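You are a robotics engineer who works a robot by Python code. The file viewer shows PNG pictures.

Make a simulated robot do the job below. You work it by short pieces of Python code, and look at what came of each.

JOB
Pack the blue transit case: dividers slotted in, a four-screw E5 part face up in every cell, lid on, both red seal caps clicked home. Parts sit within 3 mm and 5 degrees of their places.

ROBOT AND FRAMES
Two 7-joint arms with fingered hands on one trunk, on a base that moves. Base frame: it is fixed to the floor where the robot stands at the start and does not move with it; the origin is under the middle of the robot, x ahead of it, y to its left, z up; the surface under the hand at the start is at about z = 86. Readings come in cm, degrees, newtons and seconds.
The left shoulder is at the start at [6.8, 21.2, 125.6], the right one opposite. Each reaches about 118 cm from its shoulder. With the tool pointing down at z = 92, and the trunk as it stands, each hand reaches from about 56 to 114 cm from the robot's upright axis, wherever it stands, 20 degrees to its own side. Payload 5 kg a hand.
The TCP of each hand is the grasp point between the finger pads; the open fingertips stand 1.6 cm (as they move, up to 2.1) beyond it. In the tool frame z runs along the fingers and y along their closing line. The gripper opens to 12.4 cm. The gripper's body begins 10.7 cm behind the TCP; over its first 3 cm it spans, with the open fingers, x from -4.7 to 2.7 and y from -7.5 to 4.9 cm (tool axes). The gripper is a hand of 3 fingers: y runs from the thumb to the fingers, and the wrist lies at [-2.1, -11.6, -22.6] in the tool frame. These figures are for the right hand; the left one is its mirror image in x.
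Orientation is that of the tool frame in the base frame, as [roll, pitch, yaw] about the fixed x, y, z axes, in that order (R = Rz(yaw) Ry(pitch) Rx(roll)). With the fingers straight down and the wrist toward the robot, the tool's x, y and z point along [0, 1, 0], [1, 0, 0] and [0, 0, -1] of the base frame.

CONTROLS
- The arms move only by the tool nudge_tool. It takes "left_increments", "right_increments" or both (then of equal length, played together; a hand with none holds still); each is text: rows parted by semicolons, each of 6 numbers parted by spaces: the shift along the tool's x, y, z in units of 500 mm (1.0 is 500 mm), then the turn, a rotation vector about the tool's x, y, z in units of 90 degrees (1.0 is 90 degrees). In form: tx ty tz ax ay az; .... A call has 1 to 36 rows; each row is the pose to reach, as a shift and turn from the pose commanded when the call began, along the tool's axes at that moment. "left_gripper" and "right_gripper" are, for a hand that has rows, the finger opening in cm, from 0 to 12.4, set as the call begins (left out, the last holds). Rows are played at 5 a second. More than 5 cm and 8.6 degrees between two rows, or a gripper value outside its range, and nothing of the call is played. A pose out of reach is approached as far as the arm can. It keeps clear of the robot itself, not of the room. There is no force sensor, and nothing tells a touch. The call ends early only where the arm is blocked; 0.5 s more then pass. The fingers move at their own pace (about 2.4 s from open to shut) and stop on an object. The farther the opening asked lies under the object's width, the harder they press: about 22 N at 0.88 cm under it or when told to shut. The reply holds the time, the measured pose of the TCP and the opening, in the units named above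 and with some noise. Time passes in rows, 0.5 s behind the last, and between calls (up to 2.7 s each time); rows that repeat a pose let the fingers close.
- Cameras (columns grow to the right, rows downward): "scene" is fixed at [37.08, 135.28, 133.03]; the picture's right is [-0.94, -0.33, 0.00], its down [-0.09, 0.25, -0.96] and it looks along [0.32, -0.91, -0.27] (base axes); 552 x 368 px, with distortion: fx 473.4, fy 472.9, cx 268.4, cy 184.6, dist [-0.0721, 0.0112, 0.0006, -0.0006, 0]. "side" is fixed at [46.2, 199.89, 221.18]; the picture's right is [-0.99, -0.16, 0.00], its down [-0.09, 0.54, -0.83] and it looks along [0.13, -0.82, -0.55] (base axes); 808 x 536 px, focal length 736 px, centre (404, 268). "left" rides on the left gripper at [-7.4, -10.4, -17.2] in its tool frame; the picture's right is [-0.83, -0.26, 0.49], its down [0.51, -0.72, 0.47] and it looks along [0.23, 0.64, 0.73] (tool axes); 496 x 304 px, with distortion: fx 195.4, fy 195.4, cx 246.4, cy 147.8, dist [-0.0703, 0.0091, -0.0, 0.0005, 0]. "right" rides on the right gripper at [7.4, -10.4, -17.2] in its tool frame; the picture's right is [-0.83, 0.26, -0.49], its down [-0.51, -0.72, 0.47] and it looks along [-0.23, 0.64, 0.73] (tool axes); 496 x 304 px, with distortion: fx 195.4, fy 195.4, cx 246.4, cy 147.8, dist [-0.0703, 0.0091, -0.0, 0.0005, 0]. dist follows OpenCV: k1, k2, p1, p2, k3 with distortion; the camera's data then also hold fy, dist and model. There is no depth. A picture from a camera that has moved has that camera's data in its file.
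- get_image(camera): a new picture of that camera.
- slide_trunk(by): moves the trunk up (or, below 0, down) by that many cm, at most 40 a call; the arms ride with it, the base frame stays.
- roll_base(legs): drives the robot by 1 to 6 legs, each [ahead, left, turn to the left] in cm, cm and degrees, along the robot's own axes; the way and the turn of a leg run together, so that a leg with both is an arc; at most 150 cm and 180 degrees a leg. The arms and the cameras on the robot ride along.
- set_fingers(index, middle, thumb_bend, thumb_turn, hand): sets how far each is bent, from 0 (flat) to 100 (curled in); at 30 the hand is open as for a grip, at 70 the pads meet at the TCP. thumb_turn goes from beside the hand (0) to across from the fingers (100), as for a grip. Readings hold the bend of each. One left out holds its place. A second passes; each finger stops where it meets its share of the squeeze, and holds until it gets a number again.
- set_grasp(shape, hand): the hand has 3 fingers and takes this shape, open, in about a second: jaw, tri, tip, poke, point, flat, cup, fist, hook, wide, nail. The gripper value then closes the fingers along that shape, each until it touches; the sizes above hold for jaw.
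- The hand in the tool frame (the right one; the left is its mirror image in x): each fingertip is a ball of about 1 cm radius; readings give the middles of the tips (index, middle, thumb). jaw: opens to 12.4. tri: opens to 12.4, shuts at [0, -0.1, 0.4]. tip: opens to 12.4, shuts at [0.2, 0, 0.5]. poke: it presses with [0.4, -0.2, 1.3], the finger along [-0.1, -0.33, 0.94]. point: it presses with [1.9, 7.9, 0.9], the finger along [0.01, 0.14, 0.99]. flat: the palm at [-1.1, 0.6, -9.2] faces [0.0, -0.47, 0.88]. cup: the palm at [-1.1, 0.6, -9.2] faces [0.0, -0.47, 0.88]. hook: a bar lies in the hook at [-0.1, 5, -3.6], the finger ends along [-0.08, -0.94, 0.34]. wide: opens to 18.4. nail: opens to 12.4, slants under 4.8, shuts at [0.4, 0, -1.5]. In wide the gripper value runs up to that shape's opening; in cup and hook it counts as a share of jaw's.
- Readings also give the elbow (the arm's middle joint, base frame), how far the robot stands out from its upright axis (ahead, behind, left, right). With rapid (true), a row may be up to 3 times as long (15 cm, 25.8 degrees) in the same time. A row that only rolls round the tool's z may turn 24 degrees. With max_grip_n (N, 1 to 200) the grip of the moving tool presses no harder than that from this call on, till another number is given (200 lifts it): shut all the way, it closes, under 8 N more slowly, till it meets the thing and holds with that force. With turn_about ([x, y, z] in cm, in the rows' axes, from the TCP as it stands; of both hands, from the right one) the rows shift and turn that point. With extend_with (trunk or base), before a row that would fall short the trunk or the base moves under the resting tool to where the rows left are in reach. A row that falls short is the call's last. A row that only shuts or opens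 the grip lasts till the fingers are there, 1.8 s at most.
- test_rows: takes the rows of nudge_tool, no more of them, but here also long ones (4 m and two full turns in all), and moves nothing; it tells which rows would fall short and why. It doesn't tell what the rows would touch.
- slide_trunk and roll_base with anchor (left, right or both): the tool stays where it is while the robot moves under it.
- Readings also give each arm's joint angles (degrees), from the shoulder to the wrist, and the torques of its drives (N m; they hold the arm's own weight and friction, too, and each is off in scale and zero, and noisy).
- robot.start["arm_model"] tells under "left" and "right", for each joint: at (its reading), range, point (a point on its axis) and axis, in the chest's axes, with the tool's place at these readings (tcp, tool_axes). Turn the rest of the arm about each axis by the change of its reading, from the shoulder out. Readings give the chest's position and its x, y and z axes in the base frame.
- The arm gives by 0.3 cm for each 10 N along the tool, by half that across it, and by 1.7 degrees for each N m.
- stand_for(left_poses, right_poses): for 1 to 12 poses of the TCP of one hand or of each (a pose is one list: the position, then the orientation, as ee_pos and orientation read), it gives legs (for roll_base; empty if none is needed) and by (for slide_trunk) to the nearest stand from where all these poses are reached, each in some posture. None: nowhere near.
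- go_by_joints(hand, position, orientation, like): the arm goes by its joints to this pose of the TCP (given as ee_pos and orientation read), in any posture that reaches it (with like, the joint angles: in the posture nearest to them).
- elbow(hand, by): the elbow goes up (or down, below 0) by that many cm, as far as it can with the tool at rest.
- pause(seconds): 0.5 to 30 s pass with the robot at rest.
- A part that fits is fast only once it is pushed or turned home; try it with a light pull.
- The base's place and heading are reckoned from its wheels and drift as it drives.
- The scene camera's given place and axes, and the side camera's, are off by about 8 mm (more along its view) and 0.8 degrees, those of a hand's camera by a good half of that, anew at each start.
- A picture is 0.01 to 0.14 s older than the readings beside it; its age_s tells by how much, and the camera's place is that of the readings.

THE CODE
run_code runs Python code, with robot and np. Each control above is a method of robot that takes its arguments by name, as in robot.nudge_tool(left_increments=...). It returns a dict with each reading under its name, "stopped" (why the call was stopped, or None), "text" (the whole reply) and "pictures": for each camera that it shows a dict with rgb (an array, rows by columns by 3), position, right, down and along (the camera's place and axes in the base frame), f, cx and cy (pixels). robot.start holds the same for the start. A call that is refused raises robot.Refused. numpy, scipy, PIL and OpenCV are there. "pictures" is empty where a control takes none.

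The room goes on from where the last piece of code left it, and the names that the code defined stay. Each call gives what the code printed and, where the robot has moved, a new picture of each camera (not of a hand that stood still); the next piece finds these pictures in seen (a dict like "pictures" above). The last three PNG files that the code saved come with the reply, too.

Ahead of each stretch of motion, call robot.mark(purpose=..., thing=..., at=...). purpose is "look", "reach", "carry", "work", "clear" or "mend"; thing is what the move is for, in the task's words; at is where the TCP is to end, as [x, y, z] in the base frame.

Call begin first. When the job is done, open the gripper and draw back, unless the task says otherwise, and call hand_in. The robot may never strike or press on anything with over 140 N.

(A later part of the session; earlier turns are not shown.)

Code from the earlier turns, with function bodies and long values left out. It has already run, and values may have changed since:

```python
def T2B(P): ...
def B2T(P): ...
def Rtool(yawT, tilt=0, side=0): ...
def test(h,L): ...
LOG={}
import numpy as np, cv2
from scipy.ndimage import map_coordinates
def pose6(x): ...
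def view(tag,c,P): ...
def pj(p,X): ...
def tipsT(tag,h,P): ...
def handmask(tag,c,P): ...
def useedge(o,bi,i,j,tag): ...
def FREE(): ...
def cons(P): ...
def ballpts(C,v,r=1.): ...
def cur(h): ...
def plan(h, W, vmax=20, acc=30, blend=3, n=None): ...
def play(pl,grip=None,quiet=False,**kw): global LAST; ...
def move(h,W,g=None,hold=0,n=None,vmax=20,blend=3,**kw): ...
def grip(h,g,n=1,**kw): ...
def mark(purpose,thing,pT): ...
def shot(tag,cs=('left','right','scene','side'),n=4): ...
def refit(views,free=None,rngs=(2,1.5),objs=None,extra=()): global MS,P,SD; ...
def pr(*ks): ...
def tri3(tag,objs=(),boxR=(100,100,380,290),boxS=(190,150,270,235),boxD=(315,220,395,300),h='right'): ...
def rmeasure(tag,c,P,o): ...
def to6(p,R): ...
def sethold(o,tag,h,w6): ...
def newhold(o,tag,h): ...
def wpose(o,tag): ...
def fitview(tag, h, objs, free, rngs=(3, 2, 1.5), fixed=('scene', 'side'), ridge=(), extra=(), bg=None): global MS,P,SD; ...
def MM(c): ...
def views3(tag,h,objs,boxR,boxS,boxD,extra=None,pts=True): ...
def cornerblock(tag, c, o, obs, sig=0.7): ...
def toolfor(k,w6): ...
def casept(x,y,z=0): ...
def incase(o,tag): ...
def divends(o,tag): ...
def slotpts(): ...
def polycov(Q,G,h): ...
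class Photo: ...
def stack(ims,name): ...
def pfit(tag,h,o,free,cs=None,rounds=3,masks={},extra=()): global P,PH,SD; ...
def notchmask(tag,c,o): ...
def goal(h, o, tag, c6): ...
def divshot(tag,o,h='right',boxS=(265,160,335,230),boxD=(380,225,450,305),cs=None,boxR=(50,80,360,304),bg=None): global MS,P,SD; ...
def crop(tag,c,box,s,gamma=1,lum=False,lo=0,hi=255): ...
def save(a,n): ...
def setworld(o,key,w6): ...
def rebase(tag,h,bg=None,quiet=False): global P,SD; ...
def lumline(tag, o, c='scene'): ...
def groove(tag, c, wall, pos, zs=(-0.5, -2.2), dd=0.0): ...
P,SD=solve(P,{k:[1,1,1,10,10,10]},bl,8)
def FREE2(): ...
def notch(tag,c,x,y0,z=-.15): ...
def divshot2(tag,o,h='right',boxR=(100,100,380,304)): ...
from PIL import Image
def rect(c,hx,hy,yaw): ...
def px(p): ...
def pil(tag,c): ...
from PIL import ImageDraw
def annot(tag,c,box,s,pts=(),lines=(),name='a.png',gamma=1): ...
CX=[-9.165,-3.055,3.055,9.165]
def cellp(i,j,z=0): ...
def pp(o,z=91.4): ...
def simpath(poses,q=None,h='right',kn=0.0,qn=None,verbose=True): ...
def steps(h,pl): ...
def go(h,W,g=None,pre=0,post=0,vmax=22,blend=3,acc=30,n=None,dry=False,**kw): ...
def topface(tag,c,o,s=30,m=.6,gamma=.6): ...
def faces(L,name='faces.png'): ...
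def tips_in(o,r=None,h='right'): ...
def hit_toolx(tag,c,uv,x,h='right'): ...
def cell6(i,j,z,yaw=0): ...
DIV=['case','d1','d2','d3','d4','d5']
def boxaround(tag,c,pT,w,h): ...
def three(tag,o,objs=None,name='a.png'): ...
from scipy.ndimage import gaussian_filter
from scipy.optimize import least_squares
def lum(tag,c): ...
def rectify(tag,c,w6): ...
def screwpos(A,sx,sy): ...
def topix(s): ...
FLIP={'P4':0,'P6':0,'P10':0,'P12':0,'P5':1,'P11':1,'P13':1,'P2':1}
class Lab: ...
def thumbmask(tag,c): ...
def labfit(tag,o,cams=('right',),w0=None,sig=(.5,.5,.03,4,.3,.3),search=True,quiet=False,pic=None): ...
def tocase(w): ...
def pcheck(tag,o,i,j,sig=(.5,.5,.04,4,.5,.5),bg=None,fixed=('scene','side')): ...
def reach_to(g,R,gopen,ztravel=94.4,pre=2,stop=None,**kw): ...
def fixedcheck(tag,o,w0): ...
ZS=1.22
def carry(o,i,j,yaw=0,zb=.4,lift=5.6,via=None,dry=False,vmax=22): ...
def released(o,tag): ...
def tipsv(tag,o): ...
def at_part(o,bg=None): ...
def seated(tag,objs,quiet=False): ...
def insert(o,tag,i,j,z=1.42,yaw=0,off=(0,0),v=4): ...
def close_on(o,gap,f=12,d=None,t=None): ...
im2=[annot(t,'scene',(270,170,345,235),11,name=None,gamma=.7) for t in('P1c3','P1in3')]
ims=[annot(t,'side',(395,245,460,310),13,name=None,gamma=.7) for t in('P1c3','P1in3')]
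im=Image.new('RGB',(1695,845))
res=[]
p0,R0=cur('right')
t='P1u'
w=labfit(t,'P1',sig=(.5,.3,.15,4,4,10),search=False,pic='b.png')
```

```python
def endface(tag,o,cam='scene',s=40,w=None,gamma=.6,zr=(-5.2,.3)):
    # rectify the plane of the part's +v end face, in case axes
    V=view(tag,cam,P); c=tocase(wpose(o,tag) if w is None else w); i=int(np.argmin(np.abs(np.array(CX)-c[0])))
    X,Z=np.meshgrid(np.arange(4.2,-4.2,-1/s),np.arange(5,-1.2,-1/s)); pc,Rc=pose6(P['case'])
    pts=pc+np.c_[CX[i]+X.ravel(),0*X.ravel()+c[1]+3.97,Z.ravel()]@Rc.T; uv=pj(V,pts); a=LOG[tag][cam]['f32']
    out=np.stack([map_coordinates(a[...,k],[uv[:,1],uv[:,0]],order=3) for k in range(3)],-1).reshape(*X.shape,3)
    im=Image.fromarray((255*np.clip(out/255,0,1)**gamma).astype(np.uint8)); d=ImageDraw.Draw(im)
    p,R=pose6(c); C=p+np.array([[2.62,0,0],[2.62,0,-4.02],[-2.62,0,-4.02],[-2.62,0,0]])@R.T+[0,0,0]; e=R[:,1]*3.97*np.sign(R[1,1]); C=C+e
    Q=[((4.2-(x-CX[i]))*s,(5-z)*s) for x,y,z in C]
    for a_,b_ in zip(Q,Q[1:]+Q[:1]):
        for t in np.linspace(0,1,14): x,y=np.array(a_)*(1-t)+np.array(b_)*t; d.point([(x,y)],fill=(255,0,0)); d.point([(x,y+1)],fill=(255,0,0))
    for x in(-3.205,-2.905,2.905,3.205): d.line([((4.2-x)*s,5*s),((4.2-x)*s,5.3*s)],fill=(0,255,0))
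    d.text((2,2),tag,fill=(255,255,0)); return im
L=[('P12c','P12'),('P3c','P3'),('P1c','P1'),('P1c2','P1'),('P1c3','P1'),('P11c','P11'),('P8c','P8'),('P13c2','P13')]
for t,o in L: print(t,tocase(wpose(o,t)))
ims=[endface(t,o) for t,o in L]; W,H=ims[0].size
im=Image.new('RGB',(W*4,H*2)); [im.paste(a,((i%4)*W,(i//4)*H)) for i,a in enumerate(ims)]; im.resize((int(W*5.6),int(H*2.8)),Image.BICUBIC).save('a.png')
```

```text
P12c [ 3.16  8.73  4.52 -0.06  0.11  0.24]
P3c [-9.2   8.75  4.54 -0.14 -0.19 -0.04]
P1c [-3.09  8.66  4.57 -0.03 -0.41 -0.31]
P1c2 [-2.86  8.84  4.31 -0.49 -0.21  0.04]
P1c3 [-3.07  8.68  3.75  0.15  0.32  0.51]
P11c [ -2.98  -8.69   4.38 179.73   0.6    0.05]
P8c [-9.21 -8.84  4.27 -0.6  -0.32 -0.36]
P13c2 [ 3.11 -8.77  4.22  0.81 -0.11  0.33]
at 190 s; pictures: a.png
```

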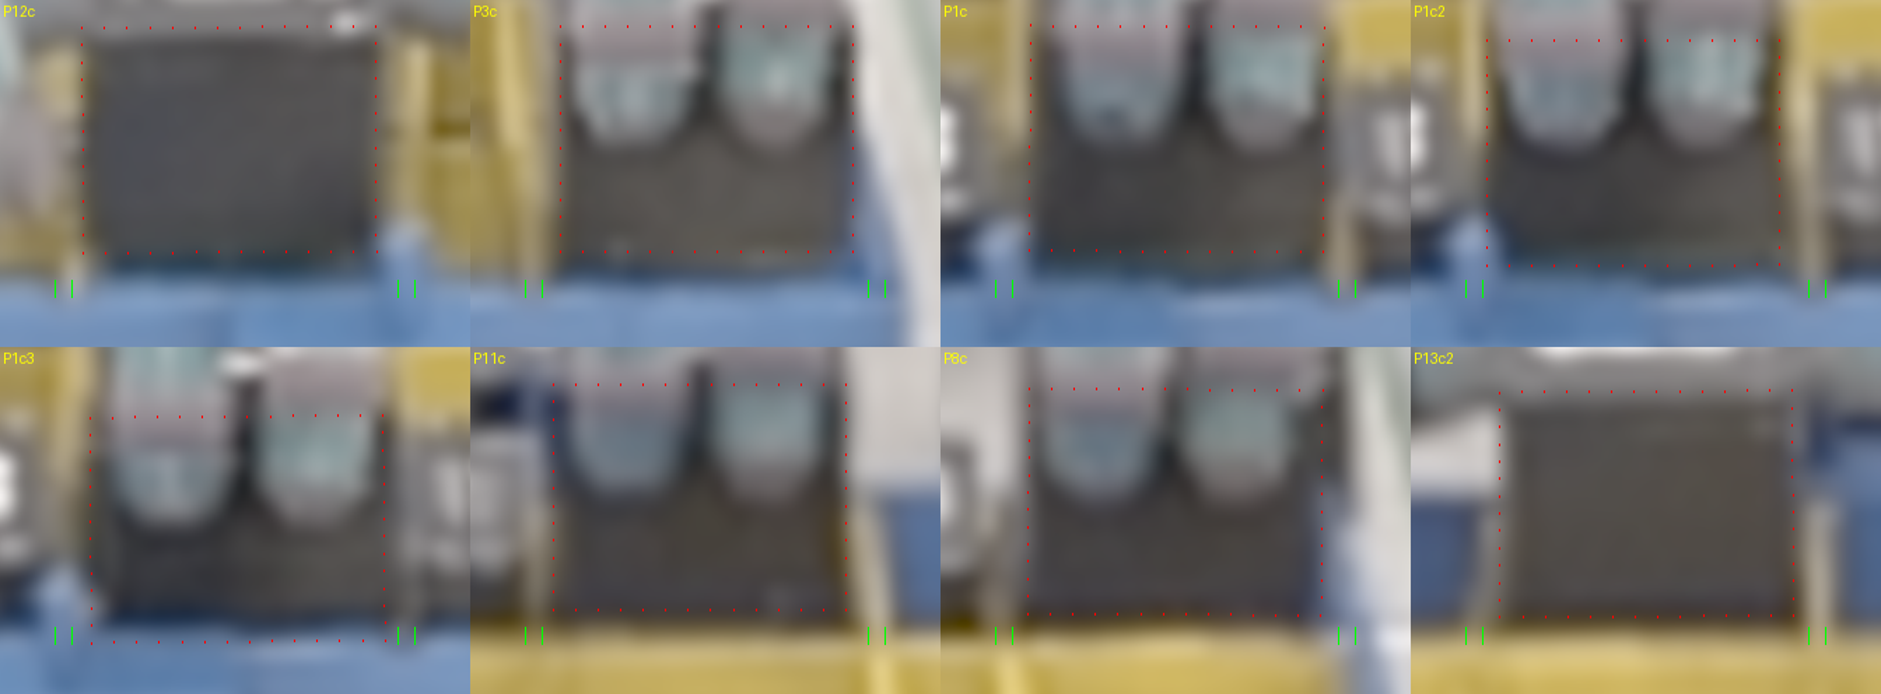

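```python
HX,HY,HZ=2.63,3.97,4.02
def edgepts(tag,cam,w,segs,rng=2.0,thr=8):
    # segs: (a,b,outward) in the part frame; returns part-frame points, image normals, found image points
    V=view(tag,cam,P); p,R=pose6(w); I=lum(tag,cam); out=[]
    for a,b,nrm in segs:
        a,b,nrm=map(lambda x:np.array(x,float),(a,b,nrm)); ua,ub=pj(V,p+np.array([a,b])@R.T)[:,:2]; n=max(2,int(np.linalg.norm(ub-ua)/1.2))
        t=(ub-ua)/np.linalg.norm(ub-ua); nn=np.array([-t[1],t[0]]); um=pj(V,p+np.array([(a+b)/2,(a+b)/2+.2*nrm])@R.T)[:,:2]
        if nn@(um[1]-um[0])<0: nn=-nn
        for s in np.linspace(0,1,n):
            X=a+(b-a)*s; u=np.ravel(pj(V,(p+R@X)[None]))[:2]; ds=np.arange(-rng-1,rng+1.01,.1); pr_=map_coordinates(I,[u[1]+ds*nn[1],u[0]+ds*nn[0]],order=3)
            g=np.gradient(gaussian_filter(pr_,3),.1); g[:10]=0; g[-10:]=0; k=g.argmax()
            if g[k]>thr and 10<k<len(g)-11: out.append((X,nn,u+ds[k]*nn))
    return V,out
def eresid(VE,w):
    V,E=VE; p,R=pose6(w); U=pj(V,p+np.array([e[0] for e in E])@R.T)[:,:2]
    return np.array([(u-e[2])@e[1] for u,e in zip(U,E)])
def jointfit(tag,o,w0,edges,sig=(.5,.5,.5,4,4,4),es=.5,labs=('right',),wl=1.):
    w0=np.array(w0,float); w=w0.copy(); sig=np.array(sig,float)
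    for it in range(3):
        Ls=[Lab(tag,c,w,FLIP[o]) for c in labs]
        for L in Ls: L.reweight(w); L.reweight(w)
        Es=[edgepts(tag,c,w,sg,rng=2.2 if it==0 else 1.3) for c,sg in edges]; Es=[e for e in Es if e[1]]
        def f(x):
            ww=w0+x*sig; r=[wl*L.res(ww)/(60 if L.ss==3 else 50) for L in Ls]
            for E in Es: e=eresid(E,ww)/es; r.append(e/np.sqrt(1+(e/1.5)**2))
            return np.r_[np.concatenate(r),x]
        st=np.array([.01,.01,.01,.2,.2,.2])/sig
        def jac(x):
            f0=f(x); return np.array([(f(x+np.eye(6)[i]*st[i])-f0)/st[i] for i in range(6)]).T
        r=least_squares(f,(w-w0)/sig,jac=jac,max_nfev=8); w=w0+r.x*sig
    sd=np.sqrt(np.diag(np.linalg.inv(r.jac.T@r.jac)))*sig
    for L in Ls: L.reweight(w)
    print(tag,'case',tocase(w).round(2),'sd',sd.round(2),'lab rms',[round(L.rms,1) for L in Ls],'edges',[(len(E[1]),eresid(E,w).mean().round(2),eresid(E,w).std().round(2)) for E in Es]); return w
t='P1u'; w=np.array(wpose('P1',t)); V=view(t,'right',P); ry_=(V['position']-w[:3]); ry_/=np.linalg.norm(ry_); w0=w+np.r_[ry_*.6,0,0,0]
sc_=[((HX,HY-.15,-1.2),(HX,HY-.15,-3.7),(1,0,0)),((2.3,HY,-HZ),(-2.0,HY,-HZ),(0,0,-1))]
hd_=[((-HX,HY-.15,-1.),(-HX,HY-.15,-3.6),(0,1,0))]
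w1=jointfit(t,'P1',w0,[('scene',sc_)])
w2=jointfit(t,'P1',w0,[('scene',sc_),('right',hd_)])
sethold('P1',t,'right',w2); print(tipsv(t,'P1').tolist()); three(t,'P1')
```

```text
P1u case [-2.46  8.5   5.72 -1.5   0.55 29.7 ] sd [0.03 0.06 0.07 0.84 1.16 1.02] lab rms [np.float64(6.8)] edges [(19, np.float64(-0.05), np.float64(0.26))]
P1u case [-2.47  8.52  5.72 -1.18  0.81 29.47] sd [0.03 0.04 0.05 0.79 0.79 0.8 ] lab rms [np.float64(6.9)] edges [(19, np.float64(-0.06), np.float64(0.26)), (12, np.float64(-0.08), np.float64(0.24))]
[[-1.38, 4.66, -1.64], [0.74, 4.83, -0.45], [-0.56, -4.94, -1.08]]
at 190 s; pictures: a.png
```

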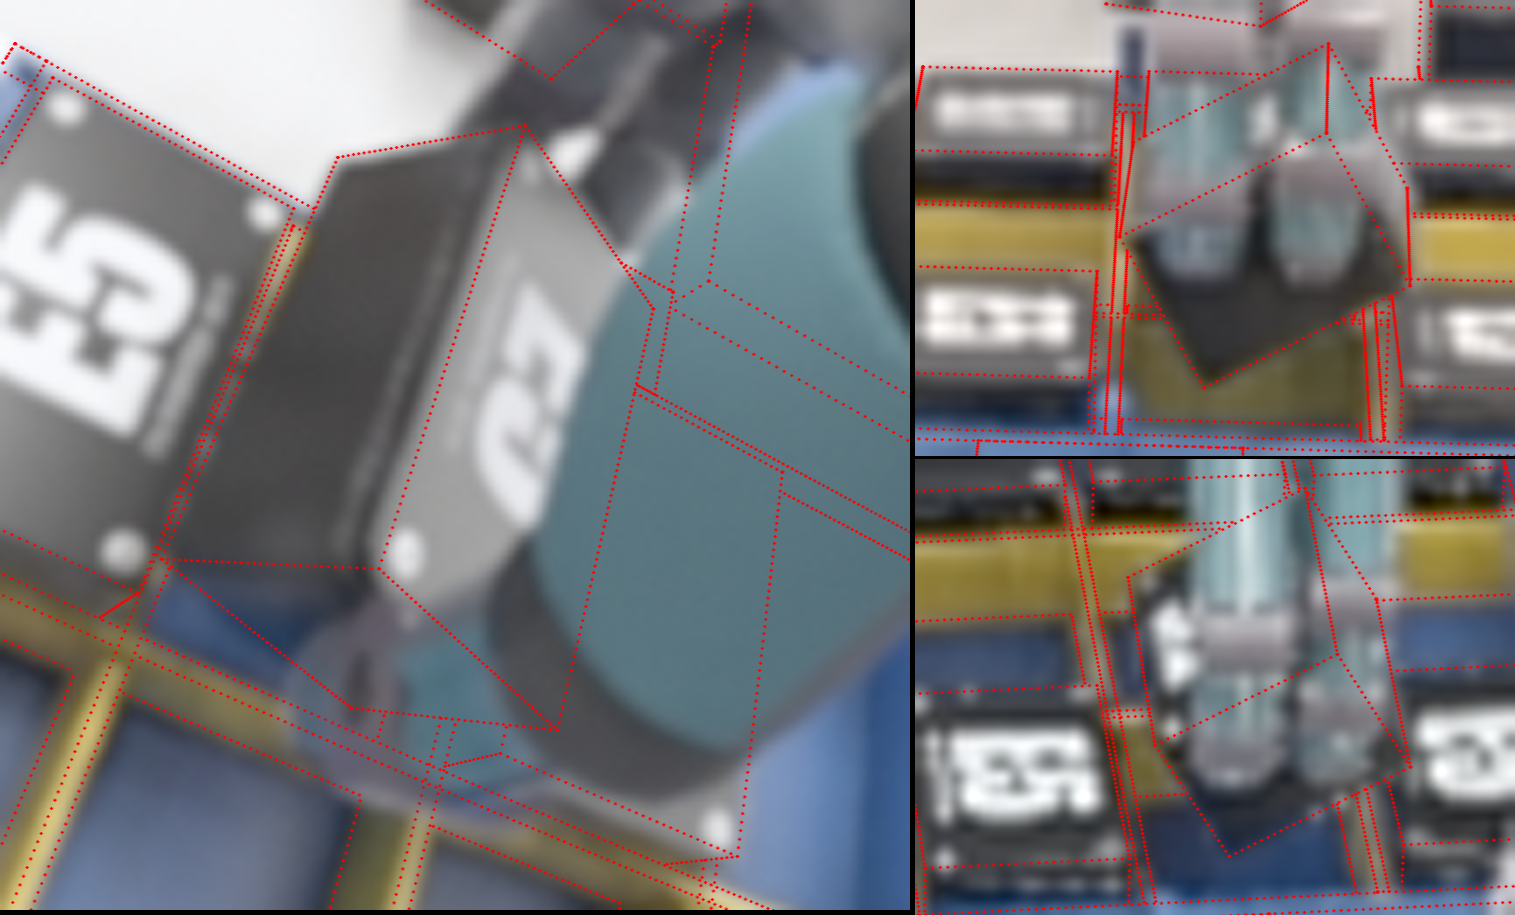

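```python
g=goal('right','P1','P1u',[-3.01,8.78,5.0,-.15,0,0]); p0,R0=cur('right'); print(p0,g[0],B2T(g[1].as_matrix()[:,2]))
_=simpath([('lev',g[0]+[0,0,.7],g[1]),('in',g[0]-[0,0,2.3],g[1])])
test('right',[(g[0]+[0,0,.7],g[1]),(g[0]-[0,0,2.3],g[1])])
go('right',[(g[0]+[0,0,.8],g[1]),g],vmax=12,blend=.5,dry=True);
```

```text
[67.59 -4.55 95.28] [67.3  -4.31 94.09] [ 0.49 -0.   -0.87]
lev [ 66.  75. -49. 132.  80. -46. -50.] err 0.0 elbow [ 29. -49. 115.] min v -49 wrist [ 58. -16. 116.]
in [ 63.  74. -51. 131.  78. -44. -51.] err 0.0 elbow [ 29. -49. 114.] min v -49 wrist [ 58. -16. 113.]
every row is in reach
right fingertips at the last pose, as now bent (base frame): [[64.4, 17.2, 90.9], [66.5, 17.9, 92.2], [67.6, 8.1, 91.5]]
rows 10 [0.6 3.9]
[[67.58 -4.54 95.26]
 [67.55 -4.51 95.22]
 [67.51 -4.48 95.17]
 [67.47 -4.45 95.12]
 [67.43 -4.42 95.07]
 [67.39 -4.39 95.01]
 [67.35 -4.35 94.96]
 [67.32 -4.33 94.92]
 [67.3  -4.31 94.67]
 [67.3  -4.31 94.09]]
at 190 s; pictures: scene, side
```

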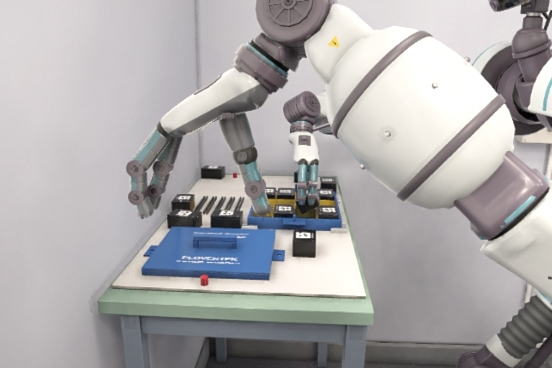

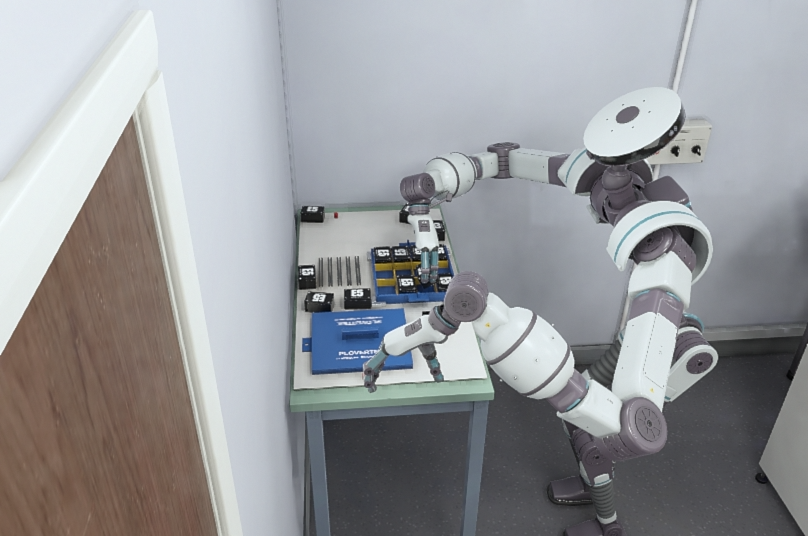

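```python
go('right',[(g[0]+[0,0,.8],g[1]),g],vmax=12,blend=.5)
t='P1v'; shot(t); rebase(t,'right',bg=DIV); w0=np.array(wpose('P1',t)); print('rigid',tocase(w0))
SCN=[((HX,HY-.15,-2.2),(HX,HY-.15,-3.7),(1,0,0)),((2.2,HY,-HZ),(-2.2,HY,-HZ),(0,0,-1)),((-HX,HY-.15,-3.0),(-HX,HY-.15,-3.8),(-1,0,0))]
w=jointfit(t,'P1',w0,[('scene',SCN)],sig=(.3,.3,.3,2,2,2))
sethold('P1',t,'right',w); three(t,'P1'); im=endface(t,'P1'); im.resize((im.width*3,im.height*3),Image.BICUBIC).save('b.png')
```

```text
rows 10 [0.6 3.9]
t 192.7 stopped None chest [9.84, 20.84, 126.57]
right T [67.46 -4.17 94.18] ori [-179.9, 28.8, -164.8] gap 7.52 dcmd [0.16 0.15 0.09] [ 0.36  0.3  -0.08]
   q [65.4, 74.4, -50.1, 131.2, 80.0, -45.7, -49.6] elbow [ 29. -49. 115.] tips [[0.74, 4.54, 0.48], [-1.53, 4.7, 0.54], [0.0, -4.8, 0.41]] tq [19.47, 21.7, 16.67, 4.46, 0.31, 1.8, 0.07]
tp [-0.09 -0.05  0.08 -0.24  0.16 -0.18] rms 0.51 tool [67.27 -4.23 94.29] off cmd [-0.03  0.08  0.2 ]
rigid [-3.03  8.99  4.98 -0.24 -0.05  0.35]
P1v case [-2.82  9.07  4.9  -0.01 -0.49  1.04] sd [0.07 0.05 0.05 0.9  0.84 0.97] lab rms [np.float64(6.7)] edges [(12, np.float64(-0.23), np.float64(0.39))]
at 193 s; pictures: scene, right, side, a.png, b.png
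```

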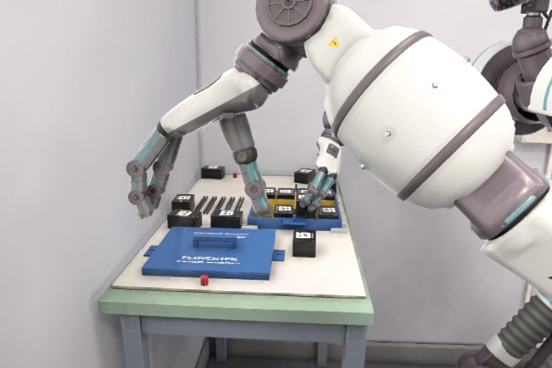

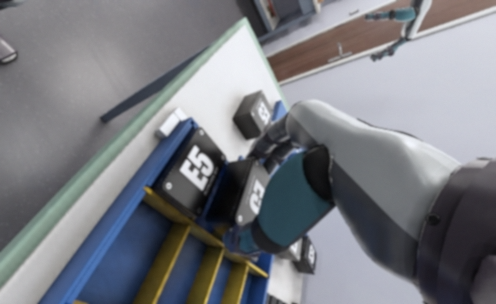

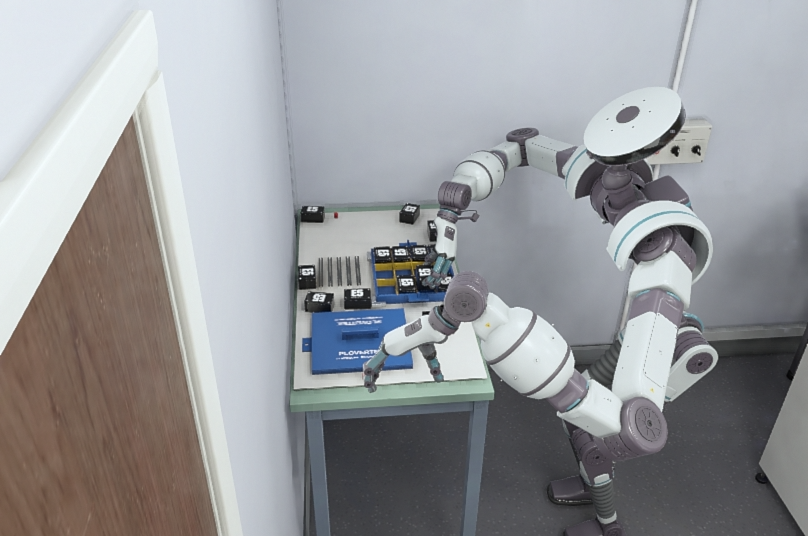

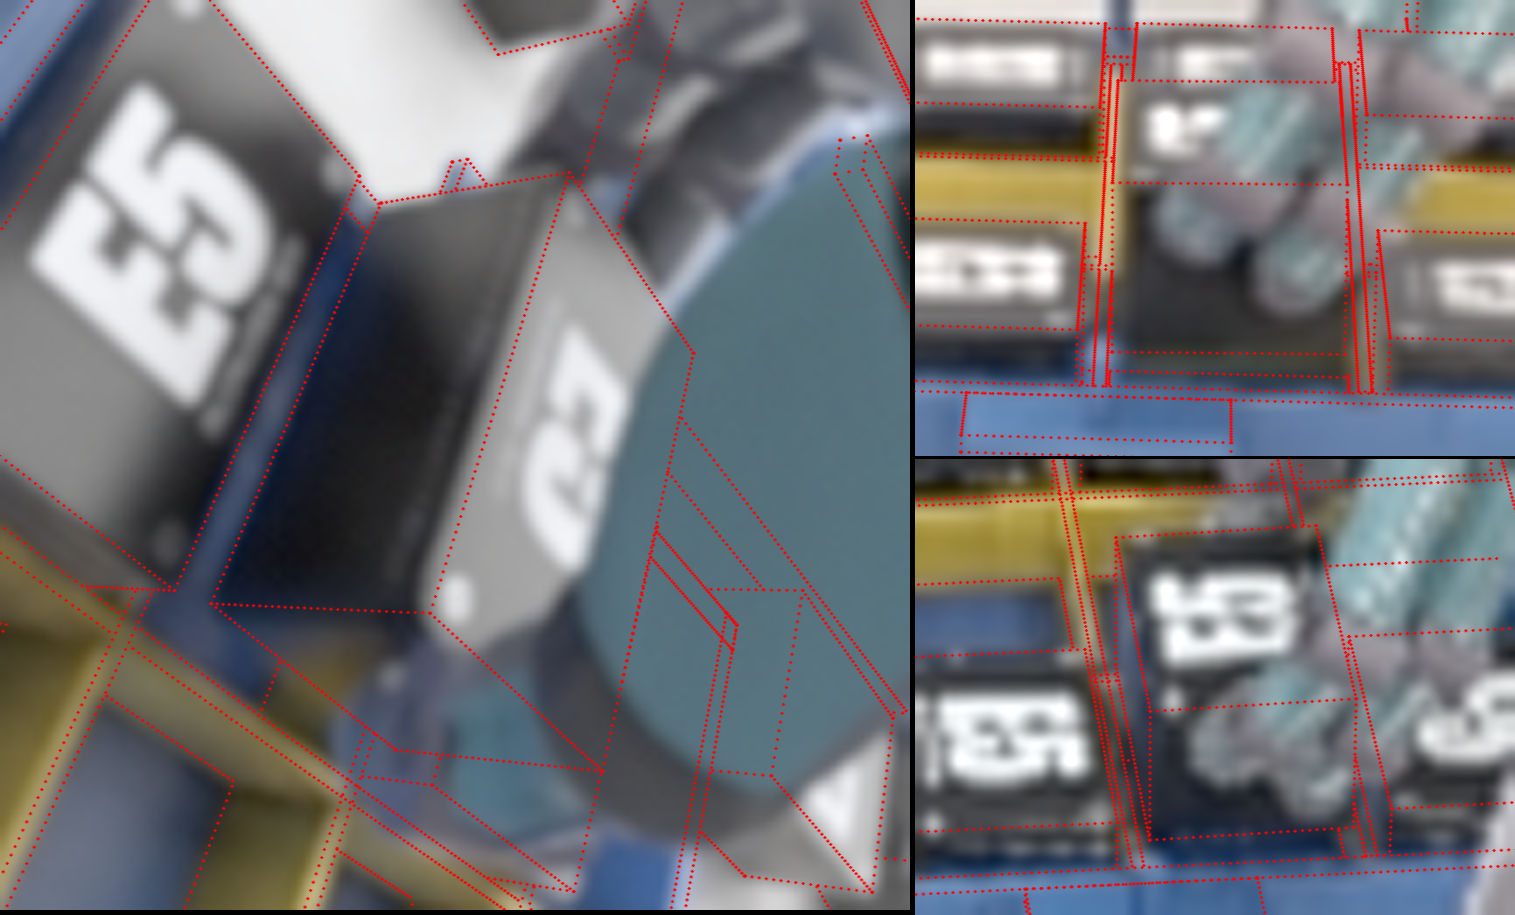

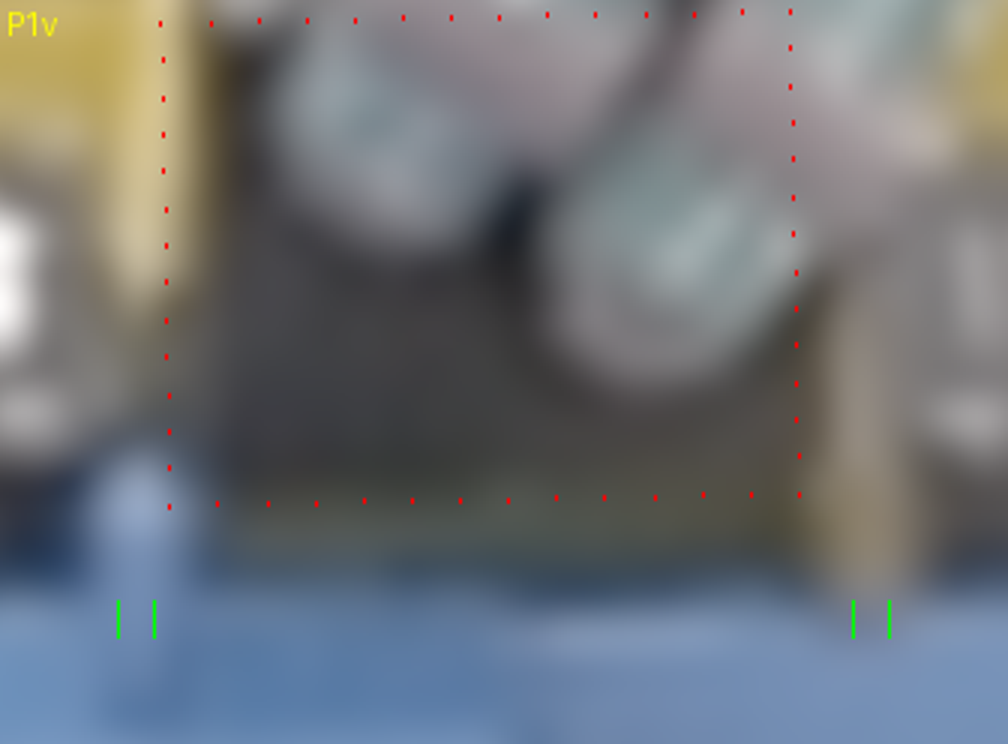

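```python
w0=np.r_[casept(-3.03,8.99,4.98),-.44,-.05,.35]
for cams in(('side',),('right','side'),('right',)):
    w=labfit(t,'P1',cams=cams,w0=w0,sig=(.3,.3,.1,1,1,1),search=False,quiet=True); print(cams,tocase(w))
print('side bias check'); 
for o in['P12']:
    print(o,tocase(labfit(t,o,cams=('side',),sig=(.3,.3,.01,.1,.1,.1),search=False,quiet=True)))
SCN=[((HX,HY-.15,-.5),(HX,HY-.15,-2.6),(1,0,0))]
w=jointfit(t,'P1',w0,[('scene',SCN)],sig=(.3,.3,.1,1,1,1),labs=('right','side'))
sethold('P1',t,'right',w0); three(t,'P1')
```

```text
('side',) [-2.95  9.04  4.95 -0.16 -0.81  0.45]
('right', 'side') [-2.9   9.02  4.96 -0.27 -0.79  0.76]
('right',) [-2.9   9.02  4.96 -0.32 -0.72  0.64]
side bias check
P12 [ 3.07  8.7   1.22 -0.06 -0.01  0.  ]
P1v case [-2.92  9.02  4.97  0.08 -0.62  0.72] sd [0.03 0.03 0.02 0.57 0.56 0.75] lab rms [np.float64(6.8), np.float64(11.6)] edges [(6, np.float64(0.04), np.float64(0.35))]
at 193 s; pictures: a.png
```

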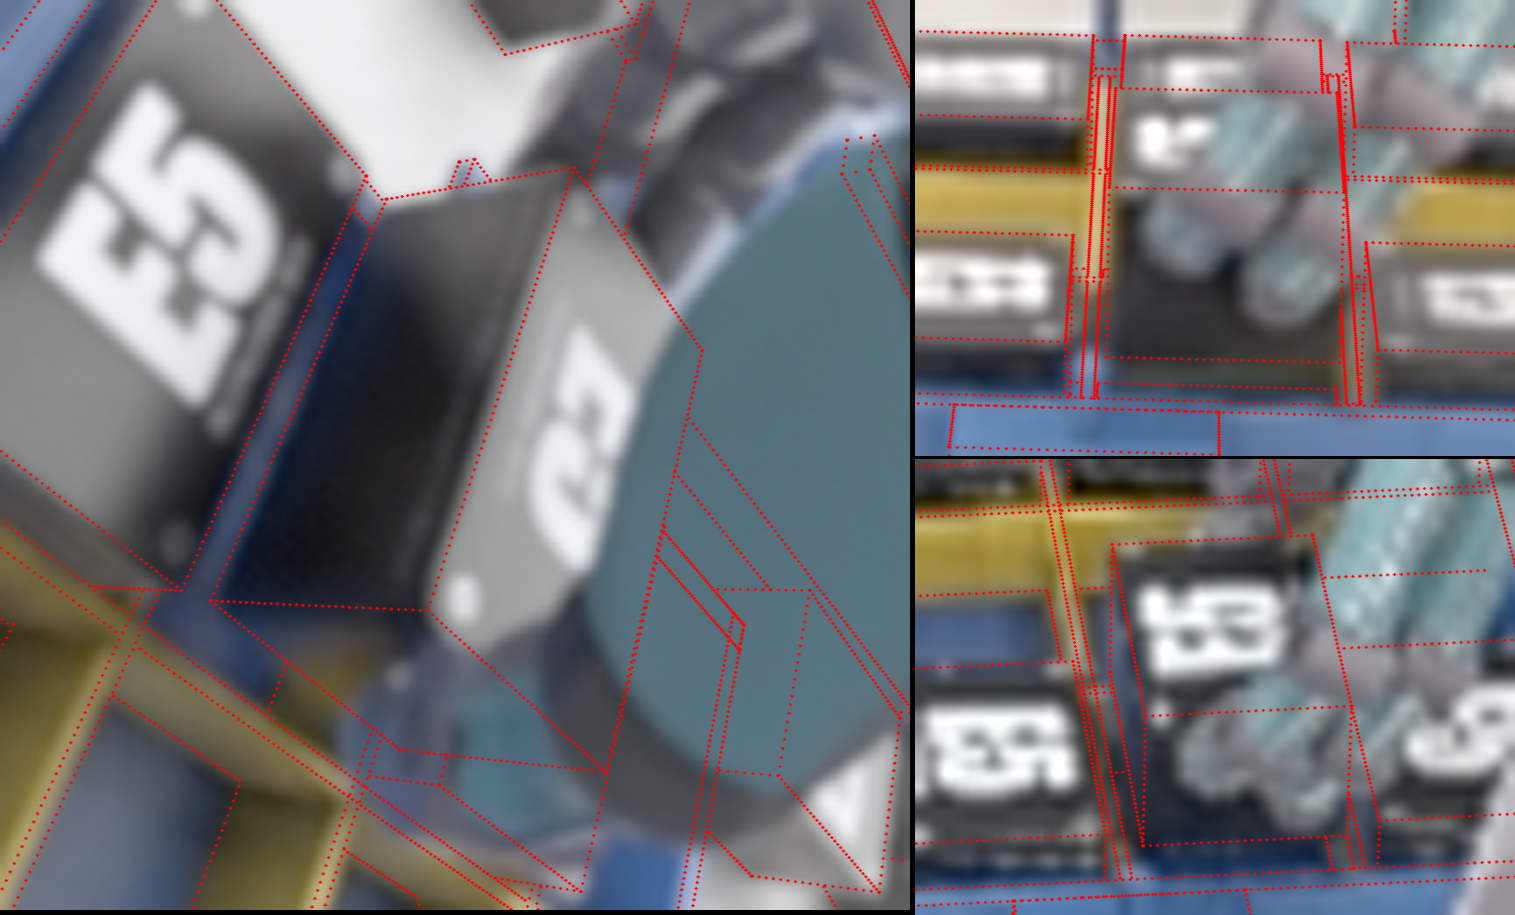

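```python
sethold('P1',t,'right',np.r_[casept(-2.95,9.02,4.97),-.3,-.6,.6])
p0,R0=cur('right'); d=np.array([.03,-.19,0])
play({'right':[(T2B(p0+d-[0,0,.2]),R0),(T2B(p0+d-[0,0,.55]),R0),(T2B(p0+d-[0,0,.75]),R0)]})
def multi(t,o,cams=(('side',),('right',))):
    shot(t); rebase(t,'right',bg=DIV); w0=np.array(wpose(o,t)); print('rigid',tocase(w0))
    for cs in cams: print(cs,tocase(labfit(t,o,cams=cs,w0=w0,sig=(.3,.3,.05,1,1,1),search=False,quiet=True)))
multi('P1w','P1'); three('P1w','P1')
```

```text
t 193.5 stopped None chest [9.82, 20.83, 126.57]
right T [67.34 -4.45 93.44] ori [-179.9, 28.8, -164.8] gap 7.51 dcmd [0.01 0.05 0.1 ] [ 0.36  0.3  -0.08]
   q [64.7, 74.5, -50.3, 130.8, 79.8, -45.0, -50.3] elbow [ 29. -49. 115.] tips [[0.74, 4.54, 0.48], [-1.53, 4.7, 0.54], [-0.01, -5.1, 0.36]] tq [20.19, 21.29, 17.3, 5.29, 0.14, 1.9, 0.07]
tp [-0.1   0.06  0.14 -0.22  0.07 -0.17] rms 0.56 tool [67.28 -4.45 93.55] off cmd [-0.05  0.05  0.21]
rigid [-2.94  8.8   4.23 -0.06 -0.62  0.6 ]
('side',) [-2.94  8.68  4.24 -0.13 -1.48  0.69]
('right',) [-2.88  8.79  4.23 -0.28 -0.77  0.79]
at 194 s; pictures: scene, right, side, a.png
```

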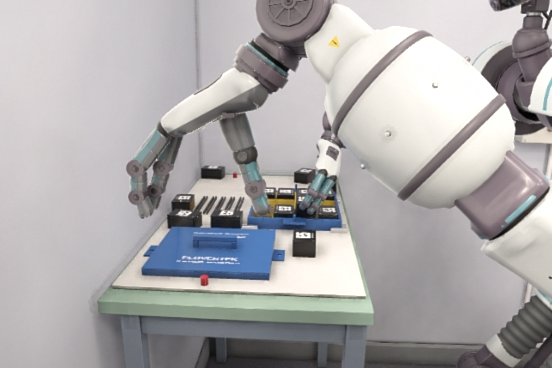

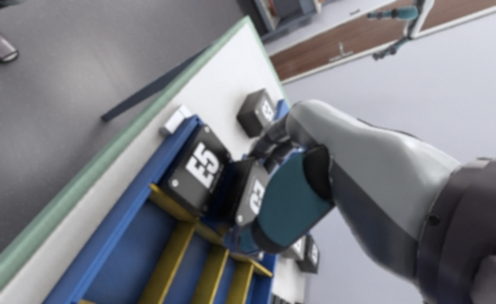

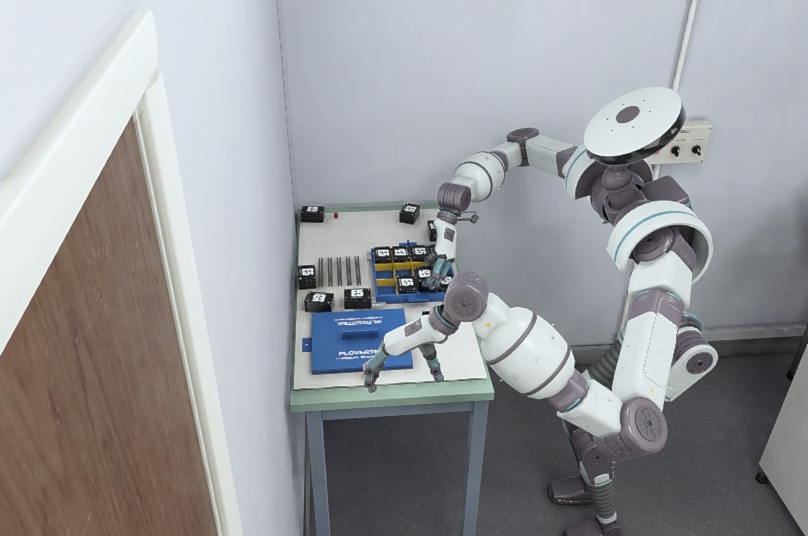

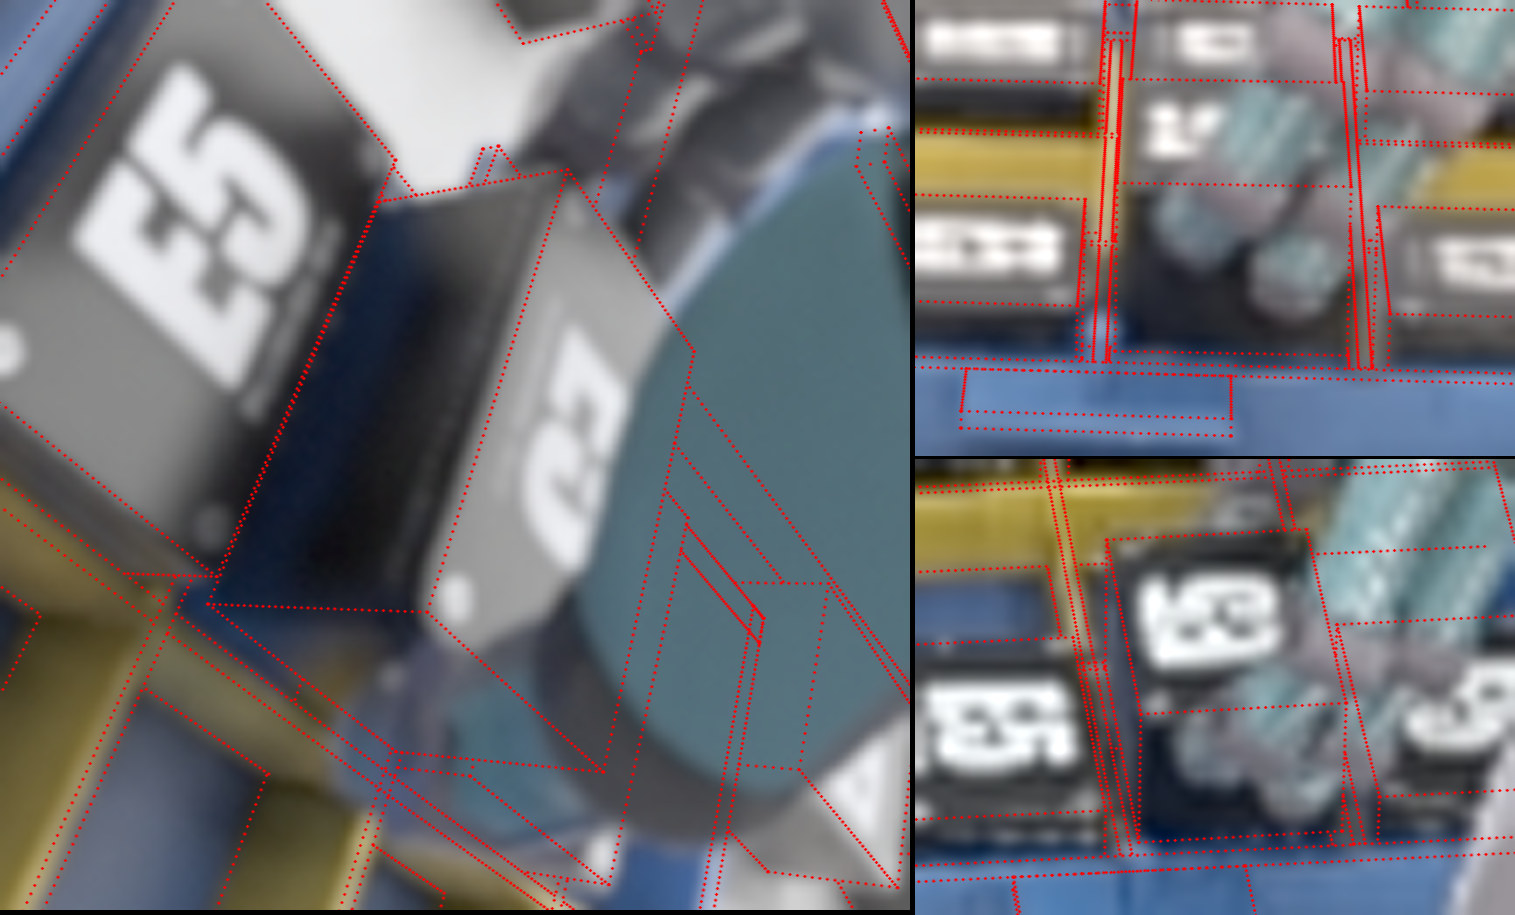

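```python
p0,R0=cur('right'); d=np.array([0,.04,0])
play({'right':[(T2B(p0+d-[0,0,z]),R0) for z in(.2,.5,.8)]})
multi('P1x','P1')
print(tocase(labfit('P1x','P1',sig=(.3,.3,.1,3,5,5),search=False,quiet=True)),tocase(labfit('P1w','P1',sig=(.3,.3,.1,3,5,5),search=False,quiet=True)))
```

```text
t 194.4 stopped None chest [9.82, 20.83, 126.57]
right T [67.34 -4.41 92.6 ] ori [-179.9, 28.8, -164.8] gap 7.51 dcmd [0.01 0.05 0.06] [ 0.36  0.3  -0.08]
   q [64.0, 74.3, -50.7, 130.5, 79.1, -44.3, -50.6] elbow [ 28. -48. 115.] tips [[0.74, 4.54, 0.48], [-1.53, 4.7, 0.54], [-0.01, -5.1, 0.36]] tq [19.5, 21.28, 17.66, 5.27, 0.15, 1.98, 0.13]
tp [-0.03 -0.05  0.08 -0.24  0.13 -0.15] rms 0.55 tool [67.26 -4.49 92.73] off cmd [-0.07 -0.03  0.19]
rigid [-2.96  8.76  3.41 -0.05 -0.66  0.63]
('side',) [-2.9   8.78  3.41 -0.2  -1.17  0.64]
('right',) [-2.91  8.75  3.41 -0.24 -0.8   0.81]
[-2.9   8.76  3.41 -0.27 -0.77  0.99] [-2.88  8.8   4.22 -0.31 -0.72  1.  ]
at 194 s; pictures: scene, right, side
```

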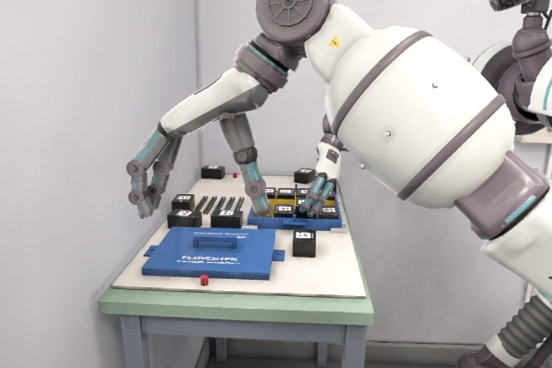

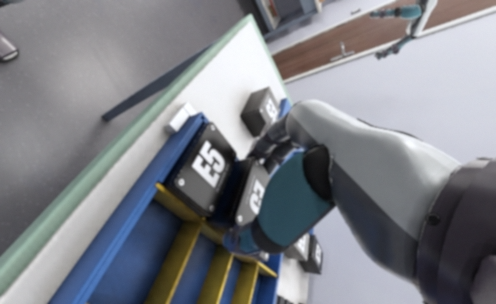

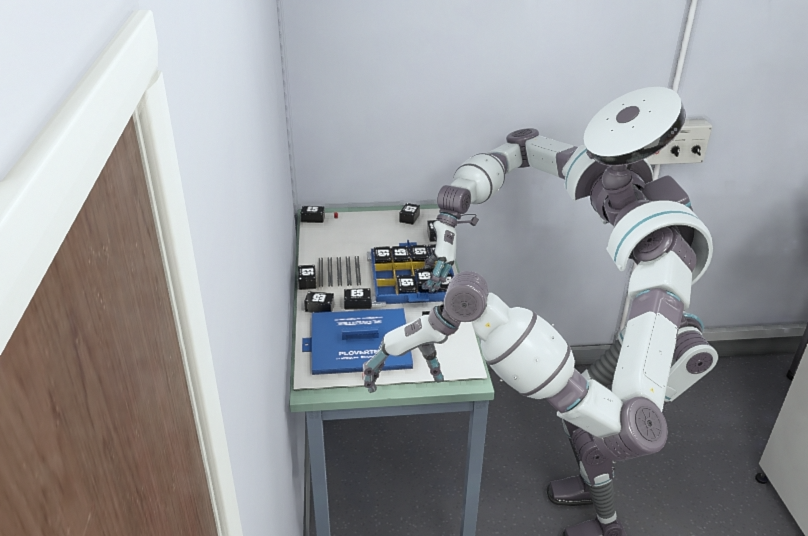

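```python
p0,R0=cur('right')
play({'right':[(T2B(p0-[0,0,z]),R0) for z in(.3,.6)]})
multi('P1y','P1')
a=tocase(labfit('P1y','P1',sig=(.3,.3,.1,3,5,5),search=False,quiet=True)); print(a)
assert abs(a[4])<3 and abs(a[5])<3 and a[2]<3.0
setworld('P1','P1seat',cell6(1,1,ZS))
g=np.r_[P['P6'][:2]+[-.15,0],90.72]; R6=Rtool(91.4,-.7,-9)
mark('reach','E5 part',g)
reach_to(g,R6,8.8,pre=3,ztravel=95.2,stop=93.2)
t='P6h'; shot(t); w=labfit(t,'P6',sig=(.5,.5,.03,4,.3,.3)); print(tipsv(t,'P6').tolist())
for o in['P1','P3','P12']:
    print(o,[tocase(labfit(t,o,cams=(c,),sig=(.5,.05,.5,.01,.01,.01),search=False,quiet=True))[:3].round(2).tolist() for c in('scene','side')])
```

```text
t 195.3 stopped None chest [9.82, 20.84, 126.57]
right T [67.3  -4.28 92.03] ori [-179.9, 28.8, -164.8] gap 7.51 dcmd [-0.03  0.18  0.09] [ 0.36  0.3  -0.08]
   q [63.6, 74.1, -50.9, 130.3, 78.5, -44.0, -50.5] elbow [ 29. -49. 114.] tips [[0.74, 4.54, 0.48], [-1.53, 4.7, 0.54], [-0.01, -5.1, 0.36]] tq [18.79, 22.17, 16.88, 5.13, 0.24, 2.07, 0.02]
tp [ 0.03  0.04  0.09 -0.2   0.13 -0.15] rms 0.53 tool [67.27 -4.37 92.15] off cmd [-0.06  0.1   0.2 ]
rigid [-2.95  8.88  2.83 -0.06 -0.65  0.58]
('side',) [-2.93  8.83  2.83 -0.04 -1.3   0.75]
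('right',) [-2.9   8.87  2.82 -0.25 -0.79  0.74]
[-2.9   8.88  2.82 -0.29 -0.76  0.92]
rows 18 [4.2 2.2]
t 200.4 stopped None chest [9.81, 20.85, 126.56]
right T [104.6  -13.61  93.21] ori [179.1, 8.9, -164.0] gap 8.82 dcmd [-0.13 -0.03  0.01] [0.19 0.1  0.04]
   q [99.3, 27.8, -53.4, 33.5, 96.3, -85.7, -94.4] elbow [ 60. -23. 115.] tips [[0.85, 5.36, 0.49], [-1.61, 5.33, 0.53], [-0.02, -5.42, 0.43]] tq [48.17, 4.88, 9.79, 8.26, 1.04, 0.4, 0.02]
P6h P6 flip 0 [104.74 -13.69  90.87   1.26   0.03  -0.18] sd [0.01 0.02 0.03 0.22 0.23 0.24] rms [np.float64(6.2)] screws [ 83.  56.  90. 127.]
[[-1.01, 5.2, 1.75], [1.43, 5.17, 2.09], [-0.13, -5.58, 1.8]]
P1 [[-2.99, 8.79, 1.24], [-2.93, 8.78, 1.15]]
P3 [[-9.18, 8.74, 1.19], [-9.1, 8.74, 1.22]]
P12 [[3.05, 8.78, 1.24], [3.07, 8.79, 1.28]]
at 200 s; pictures: scene, right, side
```

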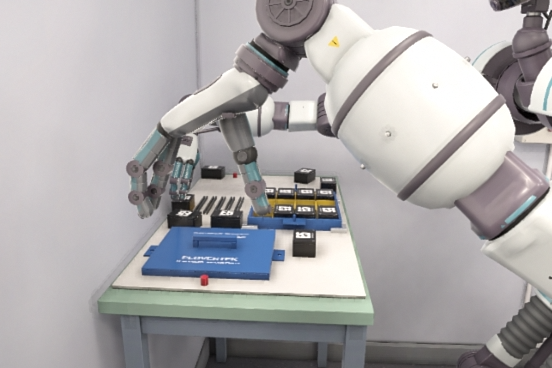

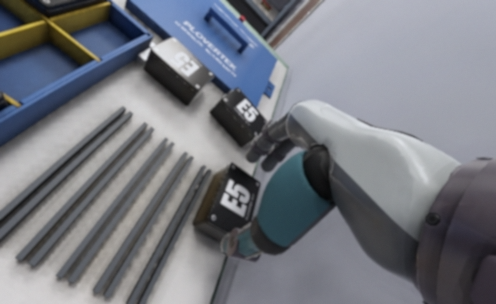

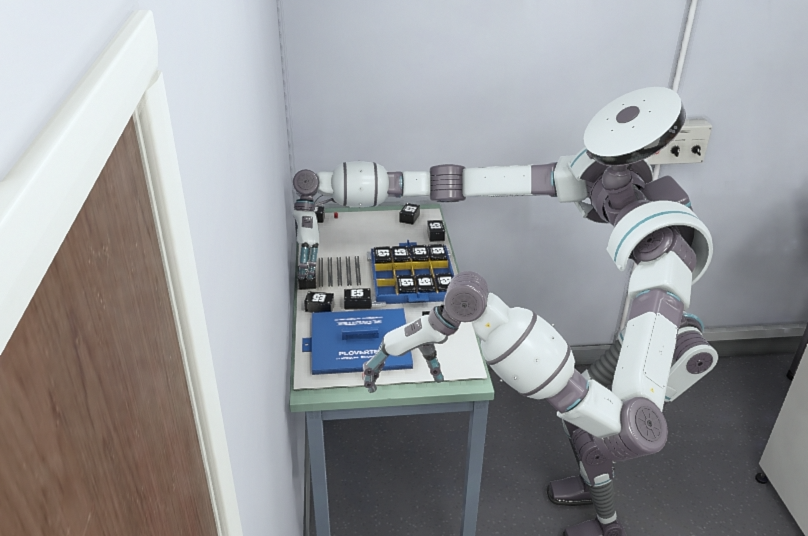

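```python
P['P1seat']=np.r_[casept(-2.96,8.78,ZS),P['case'][3],0,0]; P['P3in']=np.r_[casept(-9.12,8.78,ZS),P['case'][3],0,0]
p0,R0=cur('right')
go('right',[(p0+[0,.15,-2.5],R0)],vmax=5)
t='P6g2'; shot(t); rebase(t,'right',bg=['case','lid','d1','d2','d3','d4','mat'])
w=labfit(t,'P6',sig=(.5,.5,.03,4,.3,.3)); P['P6']=w.copy(); print(tipsv(t,'P6').tolist())
for o in['P4','P5']: w=labfit(t,o,sig=(.5,.5,.01,4,.1,.1),search=False)
```

```text
rows 4 [0.8 0. ]
t 201.5 stopped None chest [9.82, 20.84, 126.56]
right T [104.51 -13.5   90.65] ori [179.1, 8.9, -164.0] gap 8.82 dcmd [-0.22 -0.07 -0.05] [0.19 0.1  0.04]
   q [97.9, 27.2, -53.0, 32.5, 95.8, -84.5, -95.7] elbow [ 59. -23. 115.] tips [[0.85, 5.36, 0.49], [-1.61, 5.33, 0.53], [-0.02, -5.42, 0.43]] tq [48.03, 5.97, 9.47, 9.11, 1.06, 0.49, 0.13]
tp [ 0.11  0.01 -0.03 -0.09 -0.1  -0.1 ] rms 0.35 tool [104.67 -13.55  90.71] off cmd [-0.06 -0.12  0.01]
P6g2 P6 flip 0 [104.87 -13.68  90.88   1.06   0.05  -0.28] sd [0.02 0.02 0.03 0.26 0.24 0.26] rms [np.float64(6.6)] screws [21. 40. 82.  0.]
[[-0.98, 5.5, -0.71], [1.45, 5.47, -0.38], [-0.09, -5.28, -0.65]]
P6g2 P4 flip 0 [89.53 -0.51 90.87 87.29  0.   -0.02] sd [0.01 0.02 0.01 0.58 0.1  0.1 ] rms [np.float64(6.8)] screws [ -9.  -6. 100. 225.]
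P6g2 P5 flip 1 [101.11   0.41  90.87  77.72   0.    -0.  ] sd [0.01 0.02 0.01 0.56 0.1  0.1 ] rms [np.float64(6.4)] screws [ 37.  76.   3. 123.]
at 202 s; pictures: scene, right, side
```

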